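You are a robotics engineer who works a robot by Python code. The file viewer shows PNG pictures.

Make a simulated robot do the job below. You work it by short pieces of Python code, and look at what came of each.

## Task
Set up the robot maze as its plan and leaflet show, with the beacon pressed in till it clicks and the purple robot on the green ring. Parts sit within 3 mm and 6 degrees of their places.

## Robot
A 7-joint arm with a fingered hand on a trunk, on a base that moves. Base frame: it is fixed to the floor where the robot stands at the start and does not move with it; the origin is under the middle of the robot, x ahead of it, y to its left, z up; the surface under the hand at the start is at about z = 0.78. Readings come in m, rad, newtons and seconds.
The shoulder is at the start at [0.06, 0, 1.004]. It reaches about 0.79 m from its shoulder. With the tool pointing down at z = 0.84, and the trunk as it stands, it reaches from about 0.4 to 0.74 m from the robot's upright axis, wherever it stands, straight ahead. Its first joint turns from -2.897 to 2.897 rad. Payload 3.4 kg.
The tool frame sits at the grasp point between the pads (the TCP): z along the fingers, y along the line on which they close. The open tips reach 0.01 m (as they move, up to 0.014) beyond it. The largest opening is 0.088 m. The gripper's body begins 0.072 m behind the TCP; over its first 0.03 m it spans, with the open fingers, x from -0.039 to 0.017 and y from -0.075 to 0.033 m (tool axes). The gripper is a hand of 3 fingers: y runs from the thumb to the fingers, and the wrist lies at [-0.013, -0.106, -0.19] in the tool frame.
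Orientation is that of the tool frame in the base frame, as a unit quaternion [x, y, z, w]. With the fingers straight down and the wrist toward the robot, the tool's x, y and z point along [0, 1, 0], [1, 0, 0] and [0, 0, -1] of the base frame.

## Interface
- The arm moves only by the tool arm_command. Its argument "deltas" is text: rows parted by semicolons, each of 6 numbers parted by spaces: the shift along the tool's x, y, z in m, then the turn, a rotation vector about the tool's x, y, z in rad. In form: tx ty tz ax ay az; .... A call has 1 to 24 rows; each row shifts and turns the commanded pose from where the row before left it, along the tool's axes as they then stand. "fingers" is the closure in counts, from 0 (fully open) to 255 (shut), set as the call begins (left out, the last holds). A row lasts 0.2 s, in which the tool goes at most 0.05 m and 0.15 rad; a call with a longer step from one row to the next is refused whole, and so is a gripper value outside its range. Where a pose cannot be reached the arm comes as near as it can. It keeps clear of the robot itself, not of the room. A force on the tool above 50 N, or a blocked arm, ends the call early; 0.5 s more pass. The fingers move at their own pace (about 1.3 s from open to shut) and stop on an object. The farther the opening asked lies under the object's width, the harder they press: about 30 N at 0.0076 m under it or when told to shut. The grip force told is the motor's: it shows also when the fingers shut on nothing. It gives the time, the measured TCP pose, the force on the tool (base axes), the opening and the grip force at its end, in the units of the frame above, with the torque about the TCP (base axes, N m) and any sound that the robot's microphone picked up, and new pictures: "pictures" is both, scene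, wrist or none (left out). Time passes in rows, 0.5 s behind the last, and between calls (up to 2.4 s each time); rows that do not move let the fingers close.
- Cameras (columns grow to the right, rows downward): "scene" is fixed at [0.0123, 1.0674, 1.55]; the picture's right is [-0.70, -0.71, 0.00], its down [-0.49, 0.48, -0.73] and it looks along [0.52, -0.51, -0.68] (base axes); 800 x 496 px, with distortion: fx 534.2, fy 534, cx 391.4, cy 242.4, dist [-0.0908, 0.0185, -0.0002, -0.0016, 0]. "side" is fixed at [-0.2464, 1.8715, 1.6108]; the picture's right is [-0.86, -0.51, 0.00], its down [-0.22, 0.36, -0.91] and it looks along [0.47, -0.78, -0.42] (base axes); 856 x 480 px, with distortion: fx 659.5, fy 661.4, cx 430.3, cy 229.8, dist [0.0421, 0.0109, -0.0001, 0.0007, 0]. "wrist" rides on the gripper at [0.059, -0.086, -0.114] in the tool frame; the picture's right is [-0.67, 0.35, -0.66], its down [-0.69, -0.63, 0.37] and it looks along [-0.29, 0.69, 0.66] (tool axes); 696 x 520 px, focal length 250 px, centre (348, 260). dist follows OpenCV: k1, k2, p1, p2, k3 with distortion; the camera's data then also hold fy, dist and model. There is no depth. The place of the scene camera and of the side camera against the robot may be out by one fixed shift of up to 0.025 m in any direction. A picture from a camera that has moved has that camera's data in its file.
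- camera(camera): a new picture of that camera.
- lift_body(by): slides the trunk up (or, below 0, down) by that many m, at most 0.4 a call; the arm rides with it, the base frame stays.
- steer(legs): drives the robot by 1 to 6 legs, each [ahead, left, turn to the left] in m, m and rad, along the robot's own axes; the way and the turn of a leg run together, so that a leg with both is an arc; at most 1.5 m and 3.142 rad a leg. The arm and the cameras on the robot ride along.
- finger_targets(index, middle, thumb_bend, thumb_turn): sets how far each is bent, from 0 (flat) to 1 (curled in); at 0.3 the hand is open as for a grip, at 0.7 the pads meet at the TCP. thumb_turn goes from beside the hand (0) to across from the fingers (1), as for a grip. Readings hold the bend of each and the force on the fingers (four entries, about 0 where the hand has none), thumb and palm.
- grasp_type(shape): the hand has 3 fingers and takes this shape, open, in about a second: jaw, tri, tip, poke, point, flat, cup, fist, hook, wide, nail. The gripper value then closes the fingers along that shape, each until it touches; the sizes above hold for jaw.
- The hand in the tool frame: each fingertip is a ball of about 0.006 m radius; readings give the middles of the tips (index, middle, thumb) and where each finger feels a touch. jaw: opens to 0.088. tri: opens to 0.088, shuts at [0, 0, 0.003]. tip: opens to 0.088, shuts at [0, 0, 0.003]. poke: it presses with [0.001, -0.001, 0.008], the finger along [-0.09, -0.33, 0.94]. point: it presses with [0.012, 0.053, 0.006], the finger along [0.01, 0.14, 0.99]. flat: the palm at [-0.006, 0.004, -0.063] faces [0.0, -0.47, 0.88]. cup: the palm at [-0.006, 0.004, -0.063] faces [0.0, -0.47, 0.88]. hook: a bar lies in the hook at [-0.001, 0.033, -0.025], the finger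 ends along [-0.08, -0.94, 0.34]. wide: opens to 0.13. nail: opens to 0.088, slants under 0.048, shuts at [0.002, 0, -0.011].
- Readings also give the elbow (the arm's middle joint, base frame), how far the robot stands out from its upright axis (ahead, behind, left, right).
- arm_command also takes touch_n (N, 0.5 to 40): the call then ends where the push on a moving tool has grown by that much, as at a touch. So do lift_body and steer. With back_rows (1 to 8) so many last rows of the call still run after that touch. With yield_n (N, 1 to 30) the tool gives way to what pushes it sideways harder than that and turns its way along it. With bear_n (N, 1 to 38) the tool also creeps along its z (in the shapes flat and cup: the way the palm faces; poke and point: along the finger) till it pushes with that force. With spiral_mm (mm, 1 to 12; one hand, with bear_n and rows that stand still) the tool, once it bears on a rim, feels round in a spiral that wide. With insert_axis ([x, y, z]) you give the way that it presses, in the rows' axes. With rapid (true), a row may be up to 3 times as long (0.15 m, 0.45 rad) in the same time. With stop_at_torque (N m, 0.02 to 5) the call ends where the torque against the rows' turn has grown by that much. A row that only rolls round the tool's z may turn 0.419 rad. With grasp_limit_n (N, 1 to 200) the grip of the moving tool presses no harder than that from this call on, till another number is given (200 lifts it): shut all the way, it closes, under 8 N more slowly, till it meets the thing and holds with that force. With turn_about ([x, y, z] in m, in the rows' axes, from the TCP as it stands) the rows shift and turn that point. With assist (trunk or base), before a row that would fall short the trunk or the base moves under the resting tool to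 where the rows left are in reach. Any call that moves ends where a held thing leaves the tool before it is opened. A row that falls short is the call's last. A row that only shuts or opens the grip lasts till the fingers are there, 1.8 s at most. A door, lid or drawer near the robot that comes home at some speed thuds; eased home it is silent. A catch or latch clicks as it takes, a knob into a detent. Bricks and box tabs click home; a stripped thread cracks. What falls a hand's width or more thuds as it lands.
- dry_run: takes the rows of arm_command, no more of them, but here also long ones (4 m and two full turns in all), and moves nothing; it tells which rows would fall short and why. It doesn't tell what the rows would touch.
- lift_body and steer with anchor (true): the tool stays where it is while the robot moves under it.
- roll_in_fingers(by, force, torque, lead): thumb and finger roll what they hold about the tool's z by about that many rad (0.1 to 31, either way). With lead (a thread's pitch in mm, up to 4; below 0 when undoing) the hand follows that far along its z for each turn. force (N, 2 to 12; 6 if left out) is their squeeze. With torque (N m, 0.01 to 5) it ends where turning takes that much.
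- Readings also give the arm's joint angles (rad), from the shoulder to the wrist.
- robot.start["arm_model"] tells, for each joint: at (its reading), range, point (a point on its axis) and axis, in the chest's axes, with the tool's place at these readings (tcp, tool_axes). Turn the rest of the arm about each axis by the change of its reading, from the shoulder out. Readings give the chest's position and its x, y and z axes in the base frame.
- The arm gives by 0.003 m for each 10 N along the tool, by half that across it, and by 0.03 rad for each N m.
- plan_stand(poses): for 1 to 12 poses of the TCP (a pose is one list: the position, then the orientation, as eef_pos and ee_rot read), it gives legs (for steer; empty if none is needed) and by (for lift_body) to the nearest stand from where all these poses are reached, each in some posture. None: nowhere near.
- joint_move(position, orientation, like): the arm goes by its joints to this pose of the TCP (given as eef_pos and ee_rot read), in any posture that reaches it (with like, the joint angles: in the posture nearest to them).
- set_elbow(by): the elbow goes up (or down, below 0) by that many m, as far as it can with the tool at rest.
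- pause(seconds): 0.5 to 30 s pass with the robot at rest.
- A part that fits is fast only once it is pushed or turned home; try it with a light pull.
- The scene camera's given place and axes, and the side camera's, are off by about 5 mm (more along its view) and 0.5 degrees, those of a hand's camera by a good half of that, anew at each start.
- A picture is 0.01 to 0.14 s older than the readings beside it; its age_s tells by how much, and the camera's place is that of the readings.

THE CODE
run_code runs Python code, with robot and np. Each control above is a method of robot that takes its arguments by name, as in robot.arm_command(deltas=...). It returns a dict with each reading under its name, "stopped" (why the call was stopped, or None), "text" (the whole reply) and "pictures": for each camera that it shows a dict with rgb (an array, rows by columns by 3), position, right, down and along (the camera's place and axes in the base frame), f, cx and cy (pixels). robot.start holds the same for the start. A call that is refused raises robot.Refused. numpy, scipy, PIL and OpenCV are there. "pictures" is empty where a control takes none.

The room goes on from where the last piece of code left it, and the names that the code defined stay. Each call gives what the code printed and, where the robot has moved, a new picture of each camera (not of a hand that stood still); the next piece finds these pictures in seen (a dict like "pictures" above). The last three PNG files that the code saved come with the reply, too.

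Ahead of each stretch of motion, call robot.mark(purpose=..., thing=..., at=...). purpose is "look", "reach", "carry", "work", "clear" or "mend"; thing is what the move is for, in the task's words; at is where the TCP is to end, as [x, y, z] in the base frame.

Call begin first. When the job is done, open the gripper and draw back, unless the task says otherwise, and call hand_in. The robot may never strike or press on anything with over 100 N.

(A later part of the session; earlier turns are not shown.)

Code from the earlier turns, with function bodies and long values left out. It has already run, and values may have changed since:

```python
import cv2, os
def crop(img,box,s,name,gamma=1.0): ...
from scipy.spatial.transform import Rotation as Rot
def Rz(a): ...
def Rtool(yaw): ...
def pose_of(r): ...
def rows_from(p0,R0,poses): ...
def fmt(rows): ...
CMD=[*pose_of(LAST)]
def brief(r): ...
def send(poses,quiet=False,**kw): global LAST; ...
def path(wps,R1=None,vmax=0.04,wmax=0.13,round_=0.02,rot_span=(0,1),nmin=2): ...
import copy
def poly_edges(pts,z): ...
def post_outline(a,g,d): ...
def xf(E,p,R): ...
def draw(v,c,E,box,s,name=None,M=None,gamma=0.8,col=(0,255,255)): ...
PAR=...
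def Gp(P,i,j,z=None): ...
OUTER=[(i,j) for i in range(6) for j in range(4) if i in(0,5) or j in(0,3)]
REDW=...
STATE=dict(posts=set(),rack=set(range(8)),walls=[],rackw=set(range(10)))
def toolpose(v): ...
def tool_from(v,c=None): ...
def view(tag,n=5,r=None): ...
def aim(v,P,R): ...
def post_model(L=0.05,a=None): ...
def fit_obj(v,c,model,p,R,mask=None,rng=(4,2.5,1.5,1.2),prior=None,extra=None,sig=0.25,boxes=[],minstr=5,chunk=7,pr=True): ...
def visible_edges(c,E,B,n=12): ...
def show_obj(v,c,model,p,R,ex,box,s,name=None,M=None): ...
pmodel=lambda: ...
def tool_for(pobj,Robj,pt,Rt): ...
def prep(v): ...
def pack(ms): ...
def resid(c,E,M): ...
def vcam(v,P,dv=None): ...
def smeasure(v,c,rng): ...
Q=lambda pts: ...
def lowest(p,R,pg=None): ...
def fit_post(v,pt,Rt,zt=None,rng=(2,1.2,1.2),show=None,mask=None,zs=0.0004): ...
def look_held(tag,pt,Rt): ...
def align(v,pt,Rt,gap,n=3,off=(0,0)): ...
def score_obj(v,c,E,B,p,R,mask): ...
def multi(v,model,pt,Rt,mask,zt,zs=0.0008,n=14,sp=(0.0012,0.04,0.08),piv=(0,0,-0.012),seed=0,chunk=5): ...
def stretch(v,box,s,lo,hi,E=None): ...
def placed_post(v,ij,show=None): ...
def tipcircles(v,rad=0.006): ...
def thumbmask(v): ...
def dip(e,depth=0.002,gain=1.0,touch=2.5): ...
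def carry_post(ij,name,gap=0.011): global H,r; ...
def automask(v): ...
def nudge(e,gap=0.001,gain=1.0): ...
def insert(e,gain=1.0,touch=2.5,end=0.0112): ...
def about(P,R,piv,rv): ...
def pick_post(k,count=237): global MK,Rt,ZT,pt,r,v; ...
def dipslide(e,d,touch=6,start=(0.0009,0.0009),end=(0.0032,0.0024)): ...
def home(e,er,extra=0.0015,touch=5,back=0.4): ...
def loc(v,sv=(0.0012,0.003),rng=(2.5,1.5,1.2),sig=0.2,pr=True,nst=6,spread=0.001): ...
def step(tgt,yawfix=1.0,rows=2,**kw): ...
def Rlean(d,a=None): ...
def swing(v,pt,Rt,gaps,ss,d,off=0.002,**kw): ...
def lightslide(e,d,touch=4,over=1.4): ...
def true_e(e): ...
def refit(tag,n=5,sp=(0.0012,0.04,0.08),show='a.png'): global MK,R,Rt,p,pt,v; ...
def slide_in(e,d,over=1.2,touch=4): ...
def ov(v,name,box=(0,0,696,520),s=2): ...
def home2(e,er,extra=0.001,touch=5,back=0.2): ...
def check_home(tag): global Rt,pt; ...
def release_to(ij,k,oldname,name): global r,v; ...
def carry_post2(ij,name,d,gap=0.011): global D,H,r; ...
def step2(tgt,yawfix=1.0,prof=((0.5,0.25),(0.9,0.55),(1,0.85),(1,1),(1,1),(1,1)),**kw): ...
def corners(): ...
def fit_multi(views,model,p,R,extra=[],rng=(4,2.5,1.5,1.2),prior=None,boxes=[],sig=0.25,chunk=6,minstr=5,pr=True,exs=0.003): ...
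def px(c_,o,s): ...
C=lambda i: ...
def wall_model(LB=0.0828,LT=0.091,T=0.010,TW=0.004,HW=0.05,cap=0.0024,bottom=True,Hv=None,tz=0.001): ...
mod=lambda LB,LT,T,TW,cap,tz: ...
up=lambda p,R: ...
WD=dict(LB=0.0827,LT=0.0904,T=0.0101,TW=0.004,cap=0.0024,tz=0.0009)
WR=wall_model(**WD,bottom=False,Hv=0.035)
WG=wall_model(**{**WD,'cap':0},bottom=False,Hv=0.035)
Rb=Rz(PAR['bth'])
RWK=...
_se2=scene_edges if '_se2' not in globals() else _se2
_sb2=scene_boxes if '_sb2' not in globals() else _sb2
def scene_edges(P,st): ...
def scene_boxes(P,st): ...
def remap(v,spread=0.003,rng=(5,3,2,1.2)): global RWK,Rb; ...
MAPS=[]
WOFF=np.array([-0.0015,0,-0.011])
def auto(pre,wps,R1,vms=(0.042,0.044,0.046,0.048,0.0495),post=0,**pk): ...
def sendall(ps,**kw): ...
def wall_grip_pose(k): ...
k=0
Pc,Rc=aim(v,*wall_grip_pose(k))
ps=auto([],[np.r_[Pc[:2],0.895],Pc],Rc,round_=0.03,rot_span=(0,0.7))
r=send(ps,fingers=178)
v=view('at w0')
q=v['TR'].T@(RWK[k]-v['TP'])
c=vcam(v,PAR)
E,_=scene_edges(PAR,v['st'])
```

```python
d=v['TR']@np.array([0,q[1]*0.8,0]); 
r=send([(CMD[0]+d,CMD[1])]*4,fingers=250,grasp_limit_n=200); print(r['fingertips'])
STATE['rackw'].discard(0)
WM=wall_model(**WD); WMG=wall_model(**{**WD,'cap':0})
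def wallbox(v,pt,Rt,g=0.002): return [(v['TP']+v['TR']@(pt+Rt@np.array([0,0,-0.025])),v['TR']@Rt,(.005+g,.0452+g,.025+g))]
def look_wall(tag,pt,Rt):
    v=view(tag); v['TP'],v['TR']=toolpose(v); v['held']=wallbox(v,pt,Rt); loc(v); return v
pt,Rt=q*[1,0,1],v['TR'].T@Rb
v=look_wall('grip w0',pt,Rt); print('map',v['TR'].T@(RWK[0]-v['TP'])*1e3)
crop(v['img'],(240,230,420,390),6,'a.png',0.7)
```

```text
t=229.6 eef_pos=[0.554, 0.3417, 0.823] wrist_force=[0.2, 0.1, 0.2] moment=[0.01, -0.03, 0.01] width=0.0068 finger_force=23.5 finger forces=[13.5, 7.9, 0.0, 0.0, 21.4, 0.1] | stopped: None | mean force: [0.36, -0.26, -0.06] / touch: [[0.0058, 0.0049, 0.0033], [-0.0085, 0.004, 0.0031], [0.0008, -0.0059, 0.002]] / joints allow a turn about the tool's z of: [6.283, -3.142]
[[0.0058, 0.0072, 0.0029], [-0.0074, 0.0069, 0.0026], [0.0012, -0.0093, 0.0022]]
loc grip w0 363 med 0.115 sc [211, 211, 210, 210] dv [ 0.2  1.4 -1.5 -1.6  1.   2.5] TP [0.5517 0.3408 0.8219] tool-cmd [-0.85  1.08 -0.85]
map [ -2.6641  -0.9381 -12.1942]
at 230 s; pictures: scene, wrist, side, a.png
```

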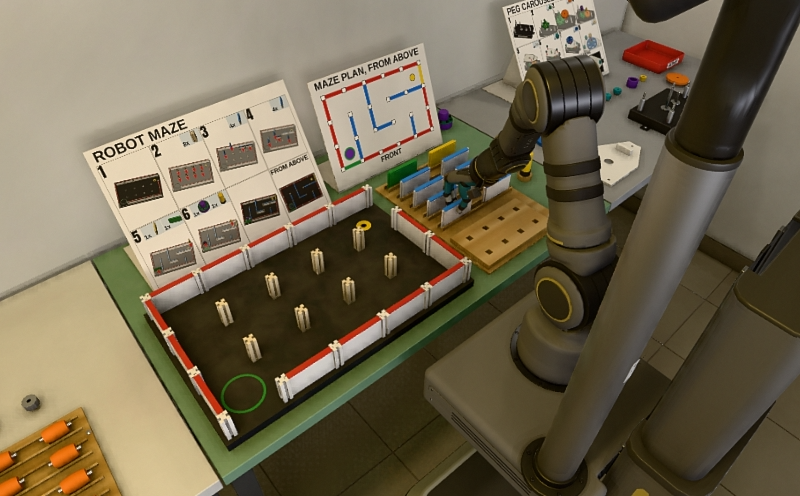

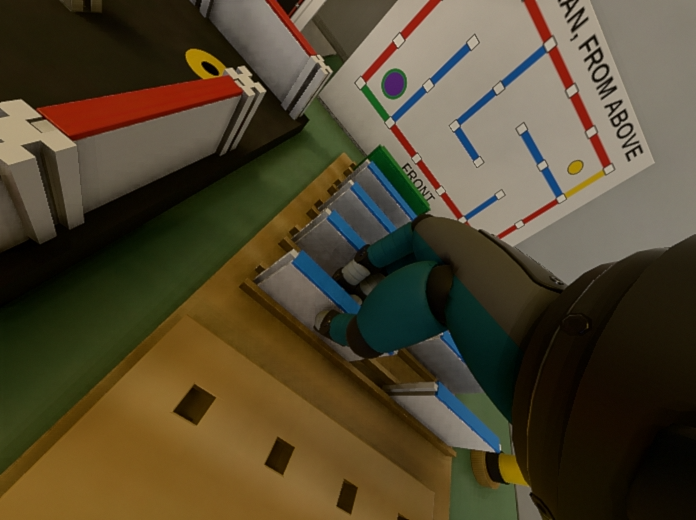

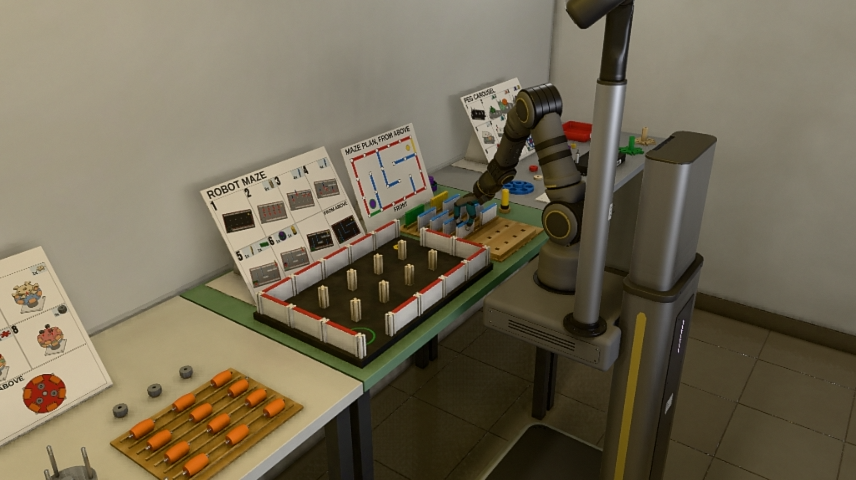

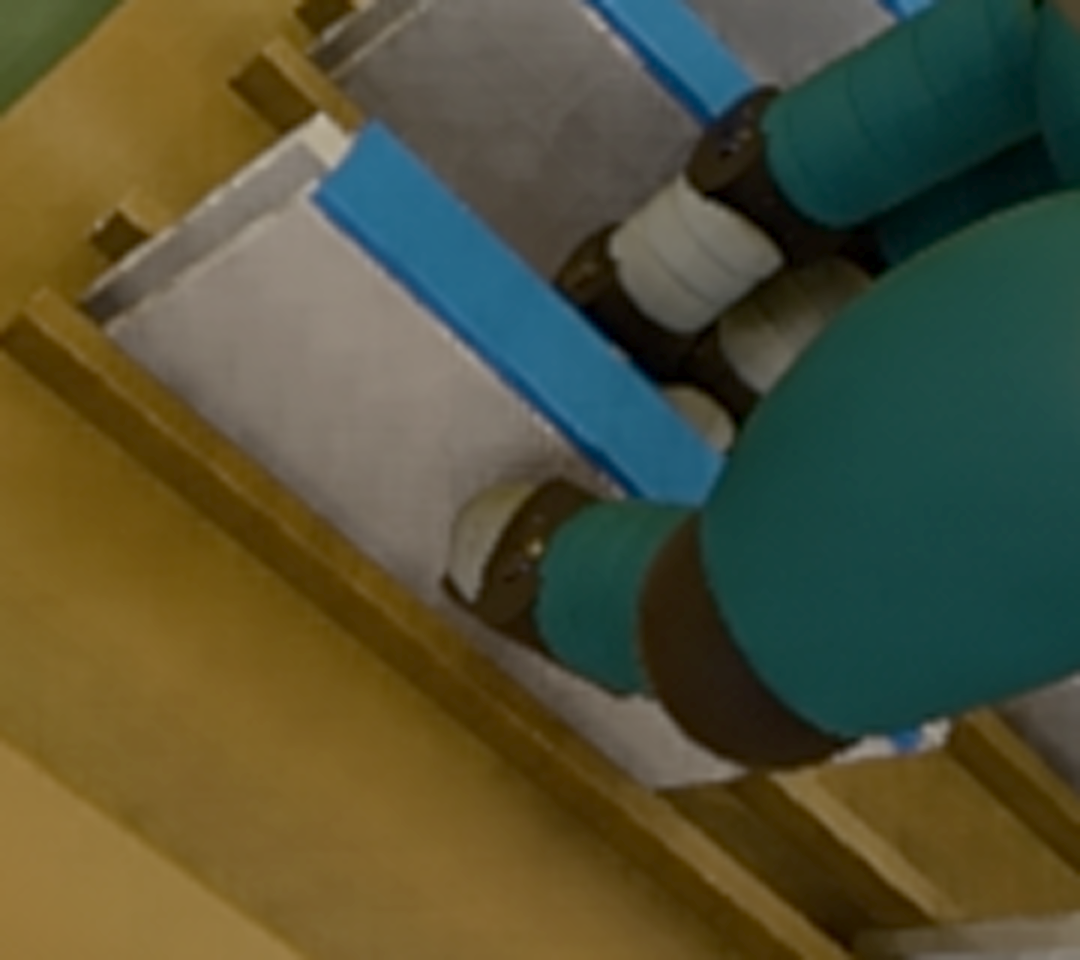

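```python
def jawmask(v=None):
    m=np.zeros((520,696),np.uint8)
    P=np.array([(425,580),(440,495),(495,460),(585,460),(645,485),(688,485),(705,445),(750,378),(865,270),(1080,170),(1080,680),(845,755),(790,788),(715,775),(650,715),(605,715),(535,665),(462,640)])/6+[240,230]
    cv2.fillPoly(m,[np.round(P).astype(np.int32)],1)
    cv2.fillPoly(m,[np.array([(415,210),(470,222),(560,285),(600,260),(696,228),(696,520),(522,520),(508,440),(514,385),(450,335),(415,345)],np.int32)],1)
    return m
JM=jawmask(); HW=0.05; LT=WD['LT']; LB=WD['LB']; MODEL=WM
def wprior(v,zt,xt=None,zs=0.0003):
    TP,TR=v['TP'],v['TR']
    def f(p,R):
        q=TR.T@(p-TP); return [(q[2]-zt)/zs]
    return f
def fit_wall(v,pt,Rt,zt=None,zs=0.0003,rng=(2,1.2,1.0),pr=True,boxes=[]):
    TP,TR=v['TP'],v['TR']; c=vcam(v,PAR)
    p,R,_,M=fit_obj(v,c,lambda:MODEL,TP+TR@pt,TR@Rt,JM,rng=rng,prior=None if zt is None else wprior(v,zt,zs=zs),chunk=5,pr=pr,boxes=boxes)
    return TR.T@(p-TP),TR.T@R,p,R,M
RT0=Rtool(0).T
def intool(pt,Rt): print('in tool mm',np.round(pt*1e3,2),'rel rot deg',np.round(np.degrees(Rot.from_matrix(RT0.T@Rt).as_rotvec()),2))
MODEL=WR
pt=v['TR'].T@(RWK[0]-v['TP']); Rt=v['TR'].T@Rb; intool(pt,Rt); ZT=pt[2]
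pt2,Rt2,p,R,M=fit_wall(v,pt,Rt); intool(pt2,Rt2)
pt,Rt,p,R,M=fit_wall(v,pt2,Rt2,ZT); intool(pt,Rt)
show_obj(v,vcam(v,PAR),lambda:WM,p,R,[],(240,230,420,390),6,'a.png',M); MODEL=WM
def wall_site(a,b):
    """a: post at the camera's end"""
    A,B=Gp(PAR,*a,PAR['zt']),Gp(PAR,*b,PAR['zt']); y=(A-B)/np.linalg.norm(A-B)
    return (A+B)/2,np.c_[np.cross(y,[0,0,1]),y,[0,0,1]]
def wall_pose(SITE,xa,xb,ya,za,zb,roll=0):
    """wall pose from its bottom ends (mm): xa,xb across, ya along, za,zb over the posts' tops"""
    C,Rs=SITE; y=np.array([(xa-xb)*1e-3,0,(za-zb)*1e-3]); y[1]=np.sqrt(LT**2-y@y); y/=LT
    x=np.cross(y,[0,0,1]); x/=np.linalg.norm(x); Rl=np.c_[x,y,np.cross(x,y)]@Rot.from_rotvec([0,roll,0]).as_matrix()
    A=np.array([xa*1e-3,LT/2+ya*1e-3,za*1e-3])
    return C+Rs@(A-Rl@[0,LT/2,-HW]),Rs@Rl
def wall_err(p,R,SITE):
    C,Rs=SITE; A=Rs.T@(p+R@[0,LT/2,-HW]-C)-[0,LT/2,0]; B=Rs.T@(p+R@[0,-LT/2,-HW]-C)+[0,LT/2,0]
    roll=np.arcsin((Rs.T@R)[0,2]); print('A',np.round(A*1e3,2),'B',np.round(B*1e3,2),'roll deg %.2f'%np.degrees(roll)); return A*1e3,B*1e3,roll
def carry_rows(SITE,hover=(0,0,-1.2,7,12),zc=0.912):
    P1,R1=CMD[0].copy(),CMD[1].copy()
    Pc,Rc=aim(v,*tool_for(*wall_pose(SITE,*hover),pt,Rt))
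    pre=[(P1+[0,0,dz],R1) for dz in (0.005,0.018)]
    L=np.linalg.norm((Pc-P1)[:2]); s0=0.065/(L+0.095)
    return auto(pre,[np.r_[P1[:2],zc],np.r_[Pc[:2],zc],Pc],Rc,round_=0.02,rot_span=(s0,0.96),wmax=0.145)
SITE=wall_site((1,1),(1,2))
ps=carry_rows(SITE); print(len(ps))
d=robot.dry_run(deltas=fmt(rows_from(CMD[0],CMD[1],ps))); print(d['text'])
```

```text
in tool mm [ -2.66  -0.94 -12.19] rel rot deg [-0.    0.21  0.36]
fit n 65 med 0.147 sd [ 0.26  0.1   0.39  5.7  11.46  5.05] extra []
in tool mm [ -2.08  -0.76 -11.94] rel rot deg [ 0.39  1.14 -0.01]
fit n 65 med 0.142 sd [ 0.16  0.08  0.23  5.33 10.64  3.99] extra []
in tool mm [ -2.07  -0.88 -12.12] rel rot deg [0.54 1.39 0.16]
22
every row is in reach
fingertips at the last pose, as now bent (base frame): [[0.593, 0.87, 0.89], [0.607, 0.869, 0.891], [0.596, 0.853, 0.891]]
at 230 s; pictures: scene, wrist, side, a.png
```

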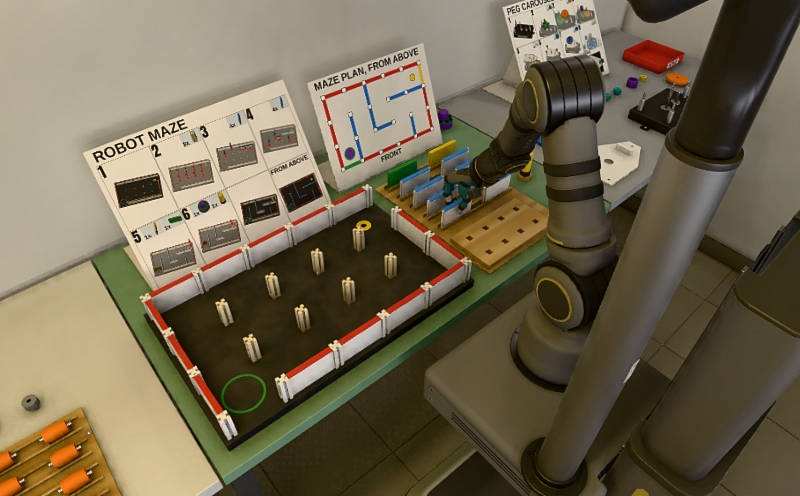

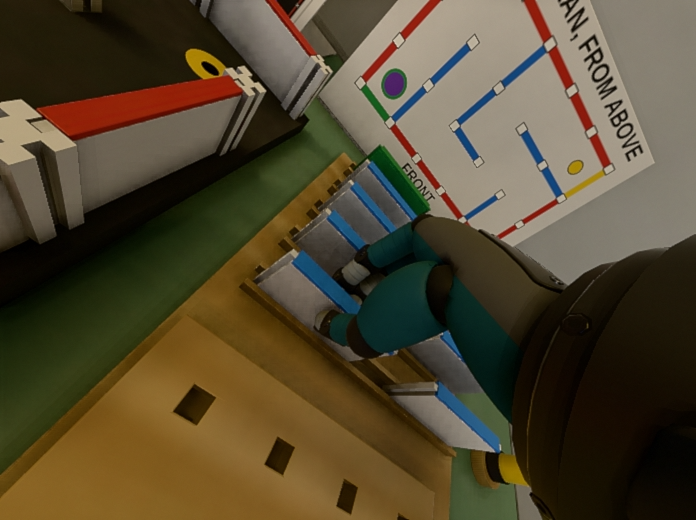

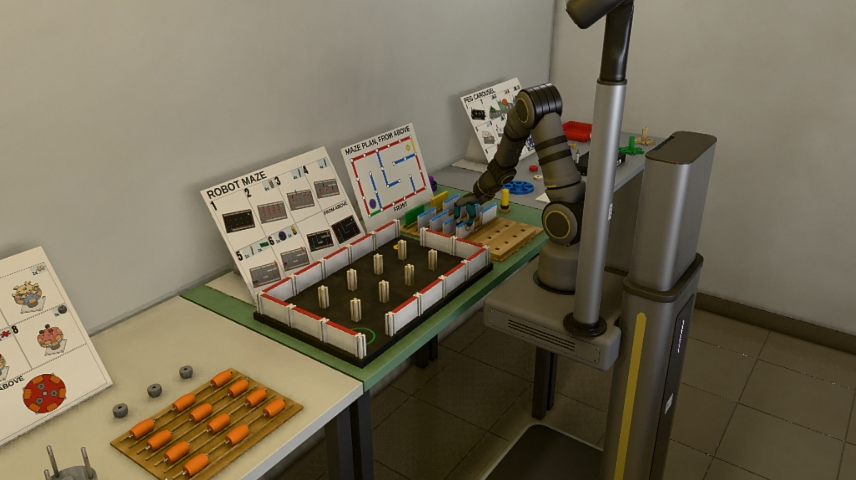

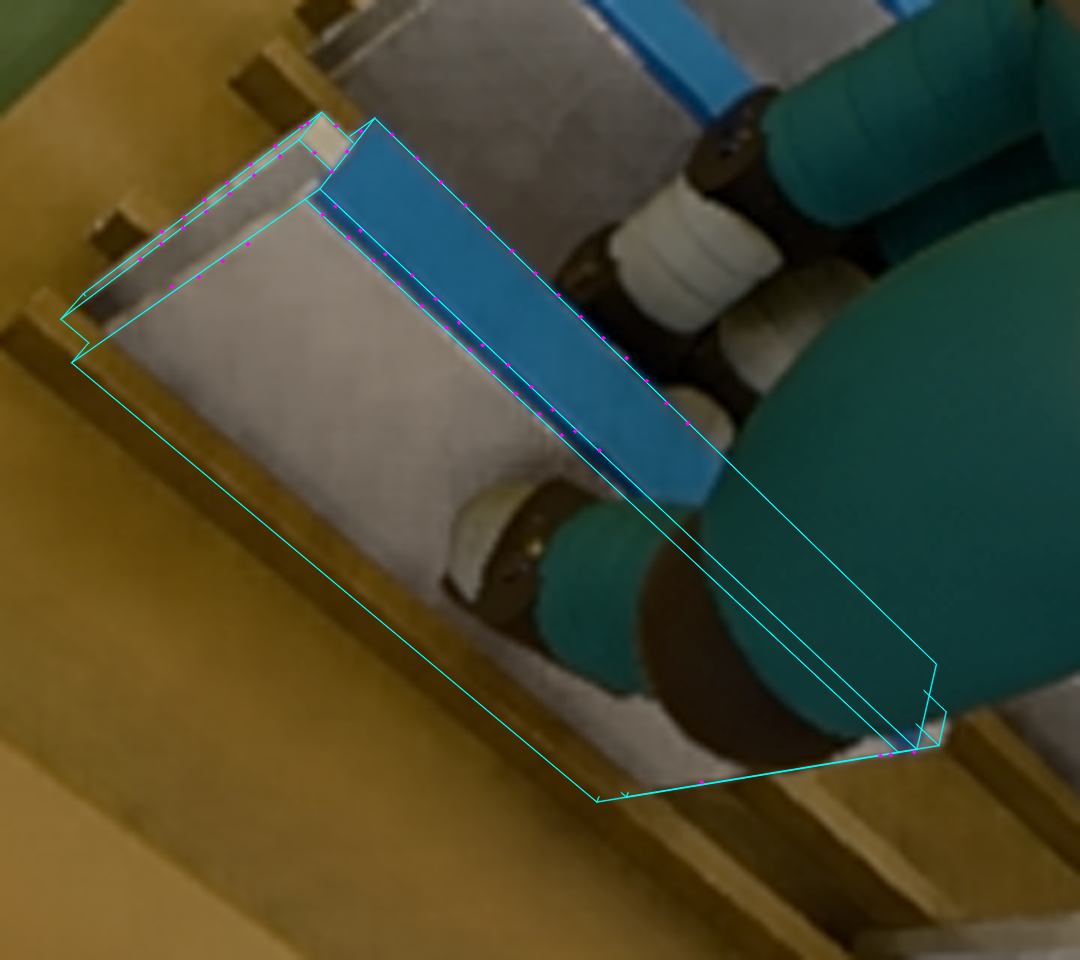

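```python
robot.mark(purpose='carry',thing='first blue wall',at=(SITE[0]-[0,0,0.012]).tolist())
r=send(ps); print(r['fingertips'],r['joint angles'])
def wbox(v,p,R,pad=25):
    c=vcam(v,PAR); uv=c.proj(xf(WM[0],p,R).reshape(-1,3)); return (int(uv[:,0].min()-pad-12),int(uv[:,1].min()-8),int(uv[:,0].max()+8),int(uv[:,1].max()+pad))
def rewall(tag,n=4,sp=(0.0007,0.02,0.02),show='a.png',zs=0.0003):
    global v,pt,Rt,p,R,M
    v=look_wall(tag,pt,Rt)
    pt,Rt=multi(v,lambda:MODEL,pt,Rt,JM,ZT,n=n,sp=sp,piv=(0,0,-0.014))
    a_,b_,p,R,M=fit_wall(v,pt,Rt,None,rng=(1.2,1.0),pr=False); print('free',end=' '); intool(a_,b_)
    pt,Rt,p,R,M=fit_wall(v,pt,Rt,ZT,zs=zs,rng=(1.2,1.0)); intool(pt,Rt)
    if show:
        c=vcam(v,PAR); E,_=scene_edges(PAR,v['st']); E=visible_edges(c,E,scene_boxes(PAR,v['st'])+wallbox(v,pt,Rt,0))
        draw(v,c,np.concatenate([E,visible_edges(c,xf(MODEL[0],p,R),[(p+R@b,R,h) for b,h in MODEL[1]])]),(215,235,410,400),6,show,M)
    return wall_err(p,R,SITE)
eA,eB,roll=rewall('hover w0',n=10,sp=(0.001,0.04,0.03))
```

```text
t=235.5 eef_pos=[0.5953, 0.8635, 0.893] wrist_force=[-0.4, -0.7, -0.4] moment=[0.0, 0.02, 0.03] width=0.0055 finger_force=14.6 finger forces=[7.4, 5.5, 0.0, 0.1, 12.9, 0.0] | stopped: None | touch: [[0.006, 0.0039, 0.0026], [-0.0091, 0.0037, 0.0028], [-0.0004, -0.0072, 0.002]] / joints allow a turn about the tool's z of: [2.793, -1.047]
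[[0.0058, 0.0072, 0.0029], [-0.0102, 0.0056, 0.0023], [0.0012, -0.0093, 0.0022]] [-0.609, 0.585, -0.024, 1.489, 0.798, 0.784, -1.511]
loc hover w0 179 med 0.114 sc [113, 112, 111, 110] dv [-0.1  0.8 -1.1  2.7 -1.8  0.8] TP [0.5957 0.8618 0.8931] tool-cmd [-1.56  0.12 -1.24]
scores [69.4, 68.5, 68.2, 68.2, 59.6, 59.6]
free in tool mm [ -2.81  -1.   -11.76] rel rot deg [ 0.63  0.9  -4.2 ]
fit n 118 med 0.124 sd [0.06 0.11 0.14 1.44 1.86 1.6 ] extra []
in tool mm [ -2.8   -1.12 -11.91] rel rot deg [ 0.71  0.85 -4.14]
A [ 2.47 -1.04  6.84] B [-3.73 -0.73 10.99] roll deg -0.73
at 235 s; pictures: scene, wrist, side, a.png
```

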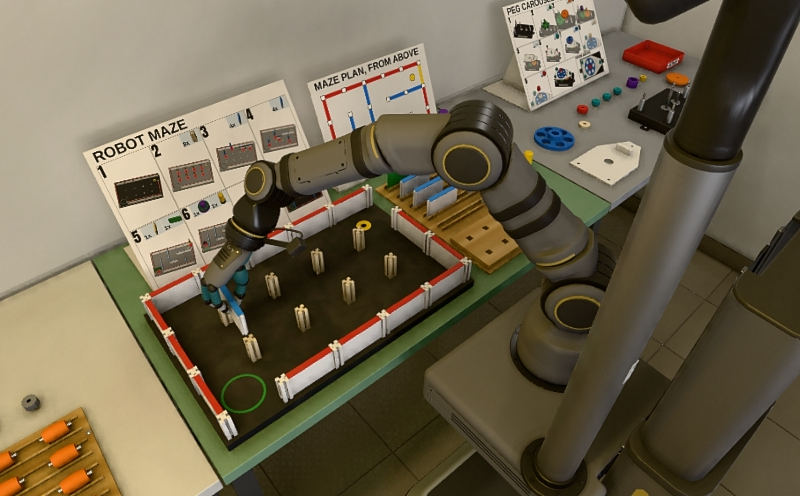

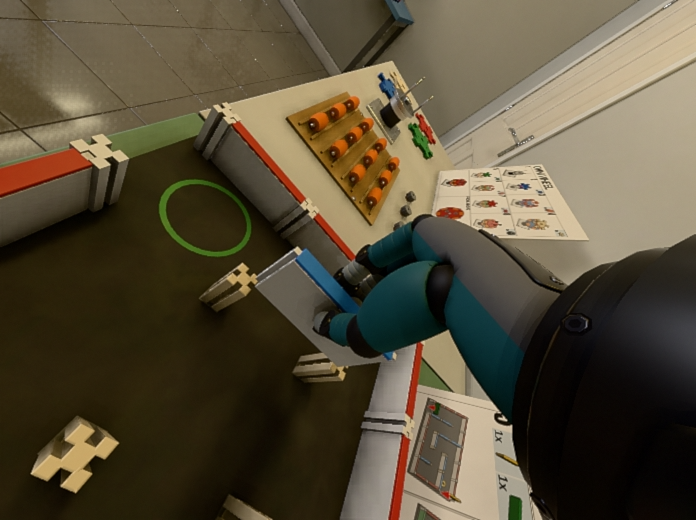

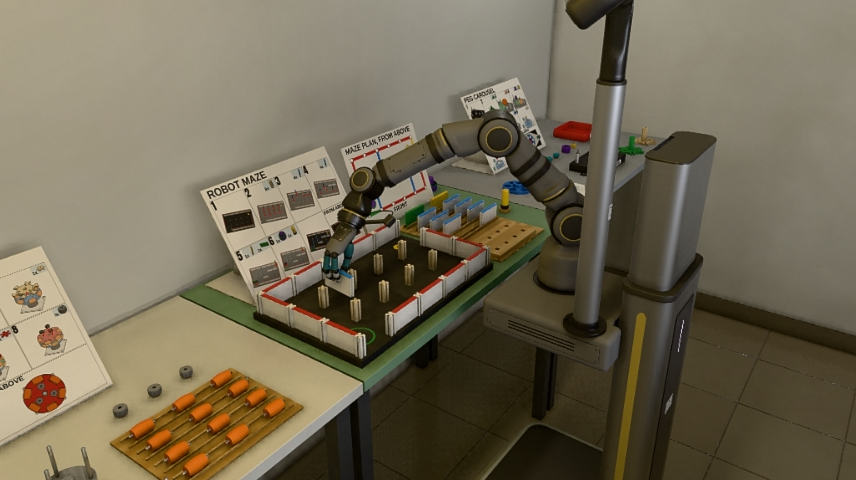

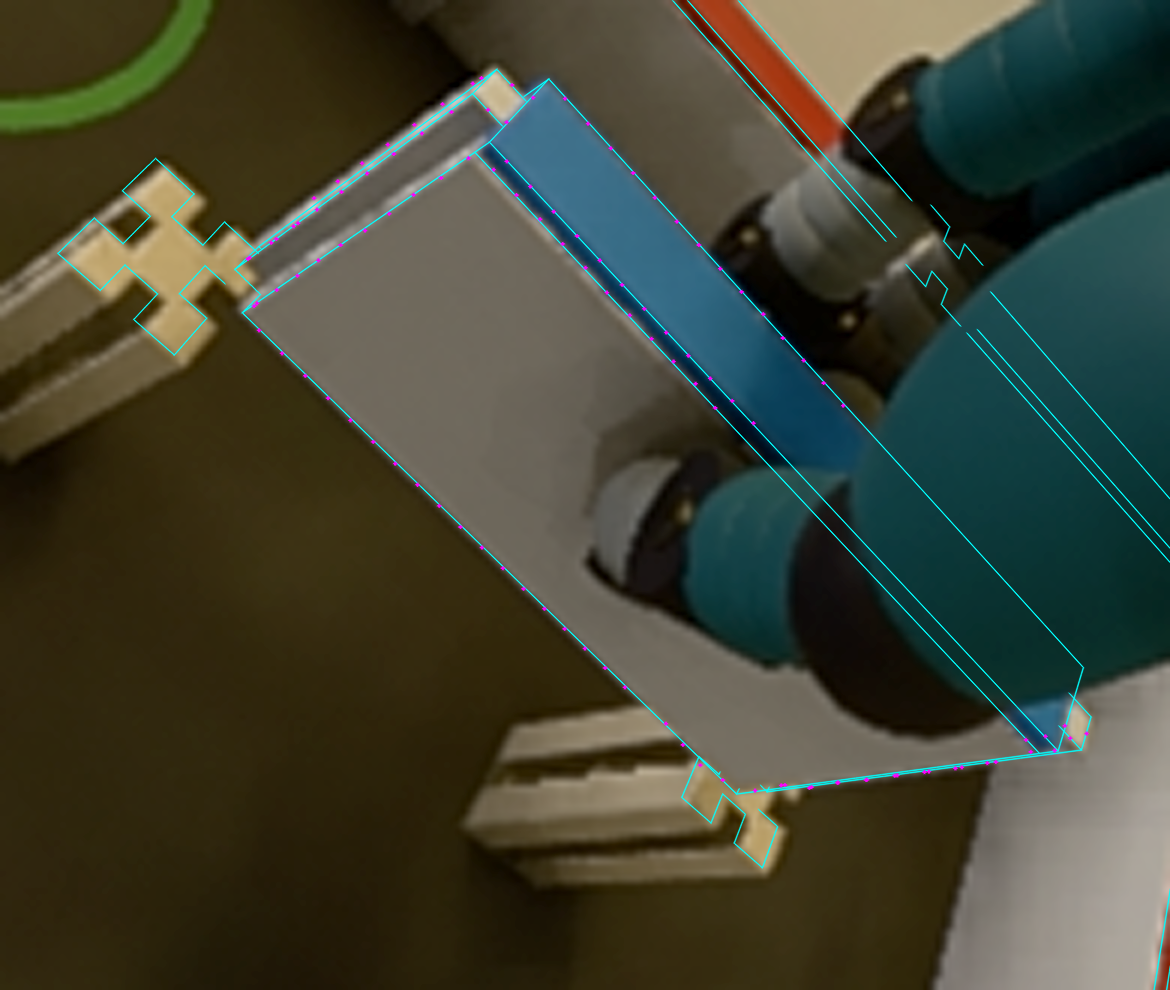

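```python
def report(v):
    c=vcam(v,PAR); E,names=scene_edges(PAR,v['st']); M=smeasure(v,c,2.0); e=resid(c,E,M)/M['w']; g={}
    for k,x in zip(M['k'],e):
        nm=names[k]; key=(nm[0],nm[1]) if nm[0] in 'opwhs' else (nm[0],tuple(np.round(E[k].mean(0)[:2],2)))
        g.setdefault(key,[]).append(x)
    for k_,x in g.items(): print(k_,len(x),'mean %.2f rms %.2f'%(np.mean(x),np.sqrt(np.mean(np.square(x)))))
report(v)
c=vcam(v,PAR); E,_=scene_edges(PAR,v['st']); E=visible_edges(c,E,scene_boxes(PAR,v['st'])+wallbox(v,pt,Rt,0))
draw(v,c,E,(0,90,350,320),3.4,'a.png'); draw(v,c,E,(0,330,440,520),2.7,'b.png');
```

```text
('o', (0, 0)) 15 mean 0.22 rms 0.78
('o', (0, 1)) 6 mean -0.09 rms 0.12
('o', (1, 0)) 11 mean -0.04 rms 0.39
('o', (1, 3)) 8 mean 0.06 rms 0.15
('near', (np.float64(0.75), np.float64(0.9))) 7 mean 0.06 rms 0.08
('far', (np.float64(0.76), np.float64(0.9))) 9 mean -0.13 rms 0.16
('near', (np.float64(0.74), np.float64(0.8))) 11 mean 0.11 rms 0.11
('far', (np.float64(0.75), np.float64(0.8))) 11 mean 0.00 rms 0.06
('far', (np.float64(0.44), np.float64(0.82))) 13 mean 0.42 rms 0.59
('near', (np.float64(0.45), np.float64(0.82))) 16 mean -0.11 rms 0.12
('near', (np.float64(0.51), np.float64(0.96))) 13 mean 0.14 rms 0.18
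('far', (np.float64(0.51), np.float64(0.97))) 13 mean 0.01 rms 0.07
('near', (np.float64(0.61), np.float64(0.96))) 6 mean -0.10 rms 0.13
('far', (np.float64(0.61), np.float64(0.97))) 6 mean -0.22 rms 0.22
('p', (1, 1)) 12 mean 0.64 rms 1.23
('p', (1, 2)) 9 mean -0.24 rms 0.79
('p', (2, 1)) 23 mean 0.24 rms 0.93
at 235 s; pictures: a.png, b.png
```

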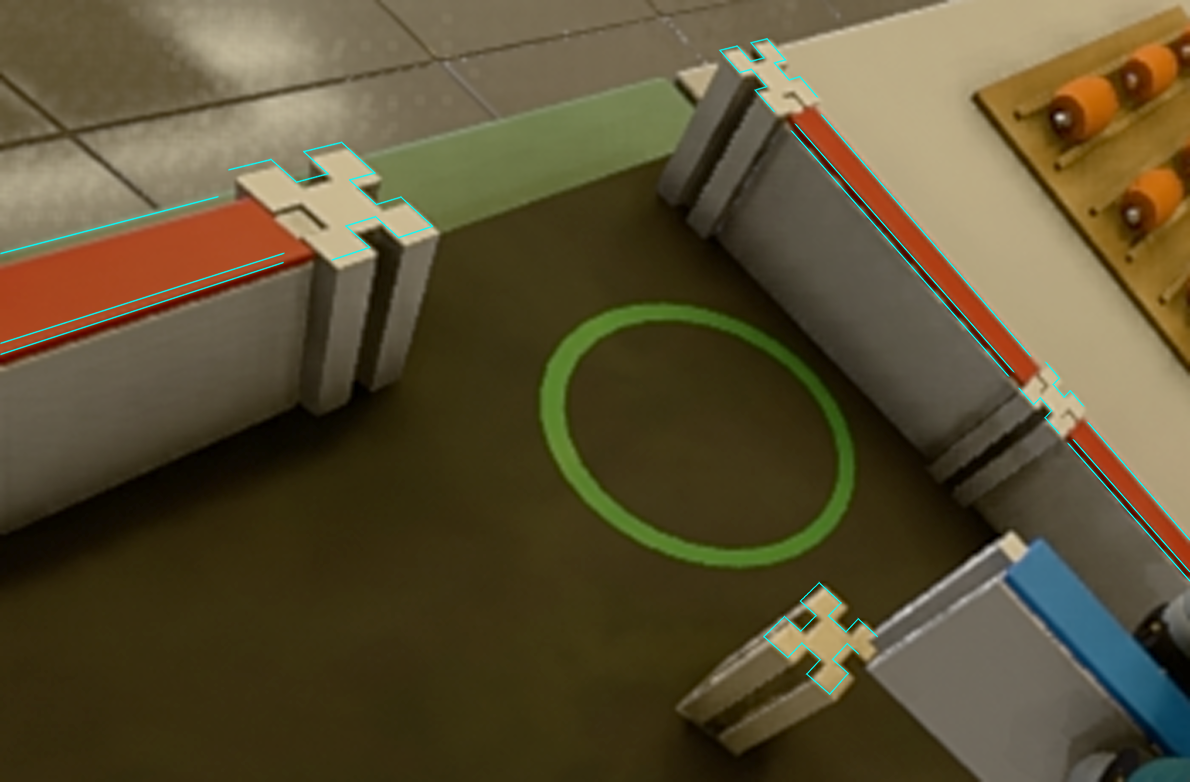

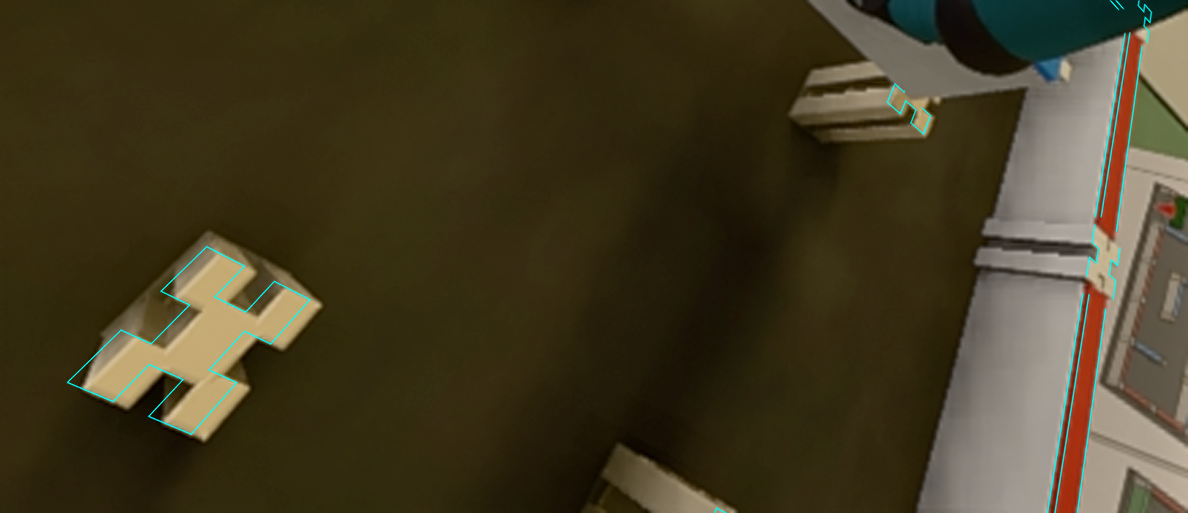

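```python
v['dv']=np.zeros(6); loc(v,sv=(0.002,0.004),rng=(5,3,1.8,1.2),nst=16,spread=0.0015); report(v)
c=vcam(v,PAR); E,_=scene_edges(PAR,v['st']); E=visible_edges(c,E,scene_boxes(PAR,v['st'])+wallbox(v,pt,Rt,0))
draw(v,c,E,(0,90,350,320),3.4,'a.png'); draw(v,c,E,(0,330,440,520),2.7,'b.png');
p,R=v['TP']+v['TR']@pt,v['TR']@Rt; wall_err(p,R,SITE)
```

```text
loc hover w0 214 med 0.056 sc [169, 169, 169, 169] dv [-1.6 -1.1 -1.8 -1.7  2.2 -0.8] TP [0.5939 0.8619 0.8934] tool-cmd [-3.3   0.13 -0.91]
('o', (0, 0)) 15 mean -0.00 rms 0.10
('o', (0, 1)) 6 mean -0.05 rms 0.06
('o', (1, 0)) 16 mean -0.02 rms 0.07
('o', (1, 3)) 8 mean 0.03 rms 0.18
('near', (np.float64(0.75), np.float64(0.9))) 7 mean 0.08 rms 0.08
('far', (np.float64(0.76), np.float64(0.9))) 9 mean -0.01 rms 0.08
('near', (np.float64(0.74), np.float64(0.8))) 11 mean -0.01 rms 0.05
('far', (np.float64(0.75), np.float64(0.8))) 11 mean -0.01 rms 0.05
('far', (np.float64(0.44), np.float64(0.82))) 13 mean 0.50 rms 0.51
('near', (np.float64(0.45), np.float64(0.82))) 16 mean -0.07 rms 0.09
('near', (np.float64(0.51), np.float64(0.96))) 13 mean 0.08 rms 0.13
('far', (np.float64(0.51), np.float64(0.97))) 13 mean -0.05 rms 0.06
('near', (np.float64(0.61), np.float64(0.96))) 6 mean 0.00 rms 0.08
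('far', (np.float64(0.61), np.float64(0.97))) 6 mean -0.13 rms 0.13
('p', (1, 1)) 15 mean -0.01 rms 0.15
('p', (1, 2)) 9 mean 0.04 rms 0.31
('p', (2, 1)) 41 mean -0.05 rms 0.26
A [2.45 0.48 6.96] B [-4.06  0.84 11.56] roll deg -0.69
at 235 s; pictures: a.png, b.png
```

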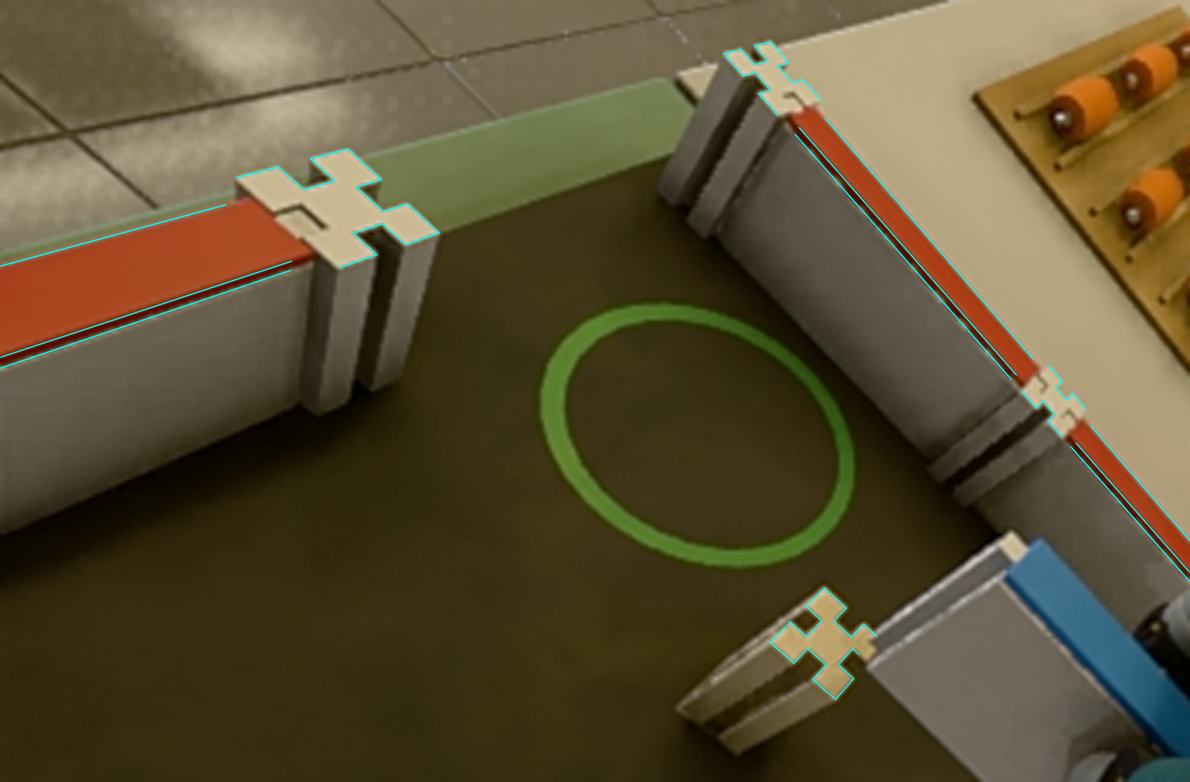

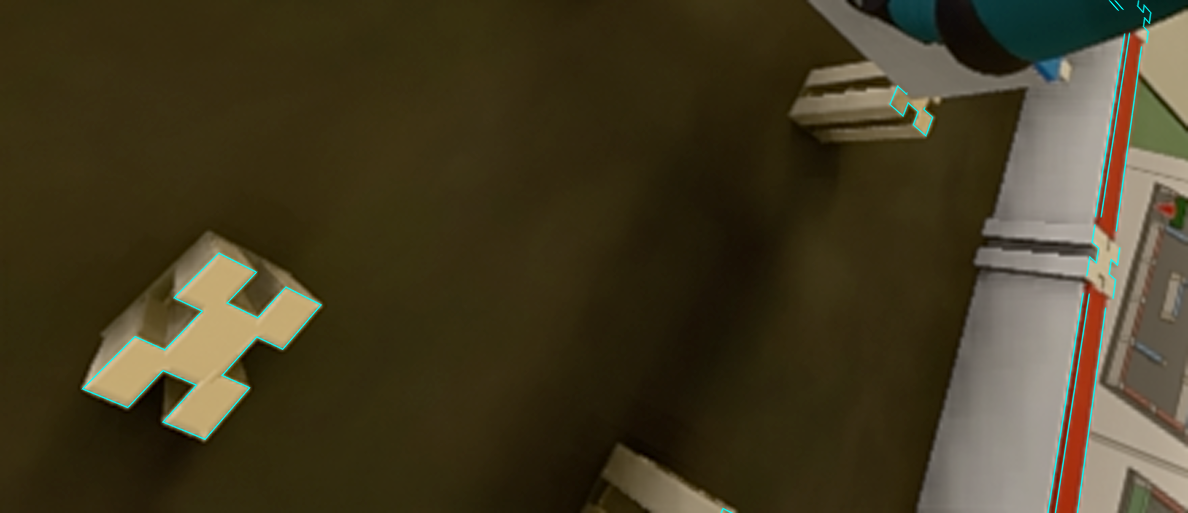

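```python
def look_wall(tag,pt,Rt):
    v=view(tag); v['TP'],v['TR']=toolpose(v); v['held']=wallbox(v,pt,Rt); loc(v,sv=(0.002,0.004),rng=(4.5,2.8,1.8,1.2),nst=9,spread=0.0015); return v
def post_top(v,ij,SITE,pr=True):
    c=vcam(v,PAR); G=Gp(PAR,*ij,PAR['zt']); Rb=Rz(PAR['bth'])
    others=[b for b in scene_boxes(PAR,v['st']) if np.linalg.norm(b[0][:2]-G[:2])>0.01]+wallbox(v,pt,Rt,0.0008)
    p_,R_,_,M_=fit_obj(v,c,lambda:post_model(),G,Rb,JM,rng=(3,2,1.2,1.0),prior=lambda p,R:np.r_[(p[2]-PAR['zt'])/0.00015,(p+R@[0,0,-0.052]-Gp(PAR,*ij))[:2]/0.0004],chunk=5,pr=False,boxes=others)
    o=SITE[1].T@(p_-G)*1e3; rv=np.degrees(SITE[1].T@Rot.from_matrix(R_@Rb.T).as_rotvec())
    if pr: print('post',ij,'n',len(M_['k']),'top',np.round(o,2),'rot',np.round(rv,1))
    return o
def wmove(qs,g=None,**kw):
    a_,b_=g or (pt,Rt)
    return send([aim(v,*tool_for(*wall_pose(SITE,*q),a_,b_)) for q in qs],**kw)
def blend(q0,q1,ss): return [tuple(np.array(q0)+(np.array(q1)-np.array(q0))*np.array(s)) for s in ss]
def cur(): return (eA[0],eB[0],eA[1],eA[2],eB[2],roll)
eA,eB,roll=wall_err(p,R,SITE); AB=((1,1),(1,2))
oA,oB=post_top(v,AB[0],SITE),post_top(v,AB[1],SITE)
r=wmove(blend(cur(),(0.5,0,-1.2,1.5,6.2,0),[.45,.9,1,1]))
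eA,eB,roll=rewall('near w0'); oA,oB=post_top(v,AB[0],SITE),post_top(v,AB[1],SITE)
```

```text
A [2.45 0.48 6.96] B [-4.06  0.84 11.56] roll deg -0.69
post (1, 1) n 63 top [ 0.05  0.01 -0.04] rot [0.1 0.1 0.2]
post (1, 2) n 56 top [-0.12 -0.15 -0.  ] rot [ 0.  -0.1  0.3]
t=236.6 eef_pos=[0.598, 0.8633, 0.8883] wrist_force=[0.2, -0.1, 0.4] moment=[-0.05, -0.03, 0.0] width=0.0054 finger_force=15.3 finger forces=[7.3, 6.2, 0.1, 0.0, 13.4, 0.0] | stopped: None | touch: [[0.0057, 0.0036, 0.0029], [-0.0092, 0.0027, 0.0024], [-0.0005, -0.0071, 0.0022]] / joints allow a turn about the tool's z of: [2.793, -0.873]
loc near w0 216 med 0.059 sc [174, 174, 174, 174] dv [ 0.4 -1.  -1.6  1.   0.9  0.2] TP [0.5966 0.8622 0.8878] tool-cmd [-2.44 -0.77 -1.07]
scores [66.2, 65.9, 59.0, 59.0]
free in tool mm [ -2.71  -0.95 -11.87] rel rot deg [ 0.99  1.11 -3.06]
fit n 115 med 0.133 sd [0.06 0.12 0.16 1.41 1.95 1.63] extra []
in tool mm [ -2.69  -1.05 -12.03] rel rot deg [ 1.04  1.08 -2.99]
A [-1.35 -1.71  1.7 ] B [-0.15 -1.61  5.87] roll deg 0.29
post (1, 1) n 63 top [0.04 0.08 0.02] rot [ 0.1  0.3 -0.3]
post (1, 2) n 56 top [-0.09 -0.13 -0.01] rot [ 0.1 -0.1  0.6]
at 237 s; pictures: scene, wrist, side, a.png
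```

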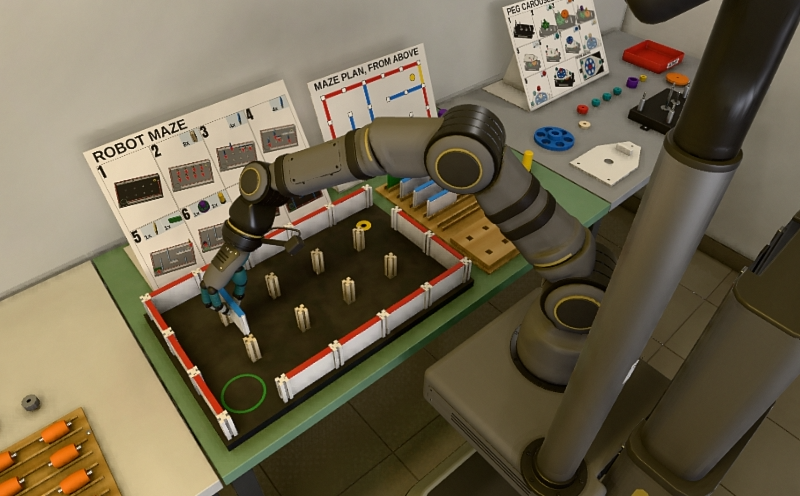

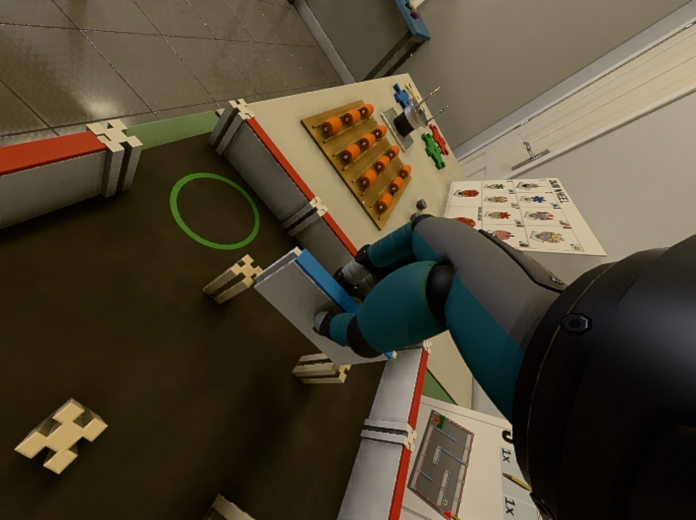

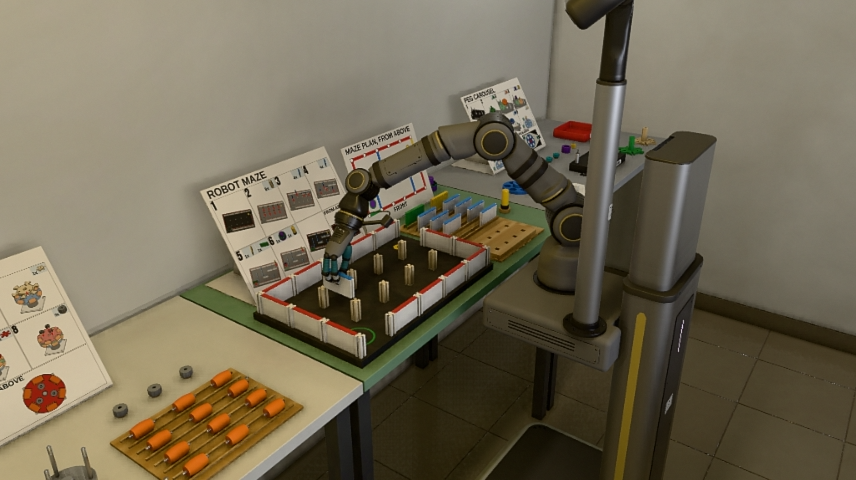

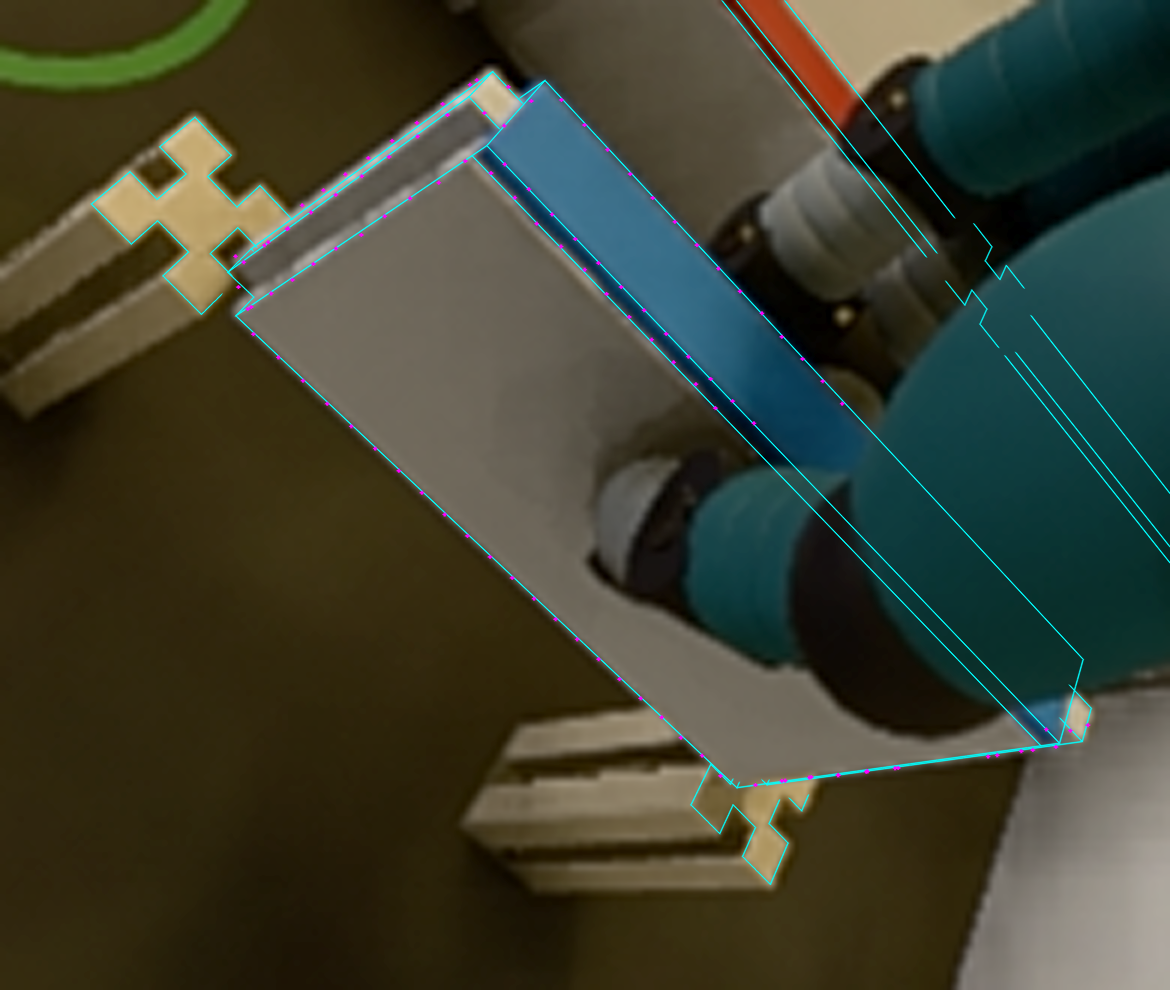

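```python
G0=(pt.copy(),Rt.copy())
r=wmove([(-1.3,-0.1,-1.0,0.2,4.4,roll),(-1.2,0.0,-0.9,-1.2,3.0,roll),(0,1.2,-0.9,-1.2,3.0,roll),(1.2,2.4,-0.9,-1.2,3.0,roll),(2.4,3.6,-0.9,-1.2,3.0,roll),(2.4,3.6,-0.9,-1.2,3.0,roll),(2.4,3.6,-0.9,-1.2,3.0,roll),(2.4,3.6,-0.9,-1.2,3.0,roll)],touch_n=5)
eA,eB,roll=rewall('sweepA w0',n=6); oA,oB=post_top(v,AB[0],SITE),post_top(v,AB[1],SITE)
print('if free:',end=' '); wall_err(v['TP']+v['TR']@G0[0],v['TR']@G0[1],SITE);
```

```text
t=238.3 eef_pos=[0.5992, 0.8672, 0.8836] wrist_force=[0.2, -0.6, -0.5] moment=[-0.01, 0.02, -0.01] width=0.0054 finger_force=14.6 finger forces=[7.2, 6.2, 0.0, 0.0, 13.4, 0.0] | stopped: None | mean force: [0.31, 0.06, -0.41] / touch: [[0.0062, 0.0035, 0.0026], [-0.0093, 0.003, 0.0038], [-0.0012, -0.0071, 0.0017]] / joints allow a turn about the tool's z of: [2.793, -0.873]
loc sweepA w0 224 med 0.054 sc [173, 173, 173, 173] dv [-0.5 -0.2 -0.8  2.4 -0.5  1.1] TP [0.5964 0.8656 0.8844] tool-cmd [-2.18 -1.15 -1.65]
scores [63.5, 62.8, 57.0, 56.3, 56.3, 56.3]
free in tool mm [ -2.7   -0.94 -11.87] rel rot deg [ 0.89  1.12 -3.12]
fit n 113 med 0.141 sd [0.06 0.12 0.15 1.4  2.01 1.71] extra []
in tool mm [ -2.68  -1.04 -12.02] rel rot deg [ 0.94  1.09 -3.05]
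A [ 2.08 -1.26 -1.85] B [ 3.25 -1.15  2.49] roll deg 0.25
post (1, 1) n 63 top [0.   0.11 0.03] rot [ 0.1  0.3 -0.4]
post (1, 2) n 62 top [-0.11 -0.16  0.01] rot [ 0.  -0.  -0.2]
if free: A [ 2.03 -1.19 -1.78] B [ 3.29 -1.09  2.42] roll deg 0.24
at 238 s; pictures: scene, wrist, side, a.png
```

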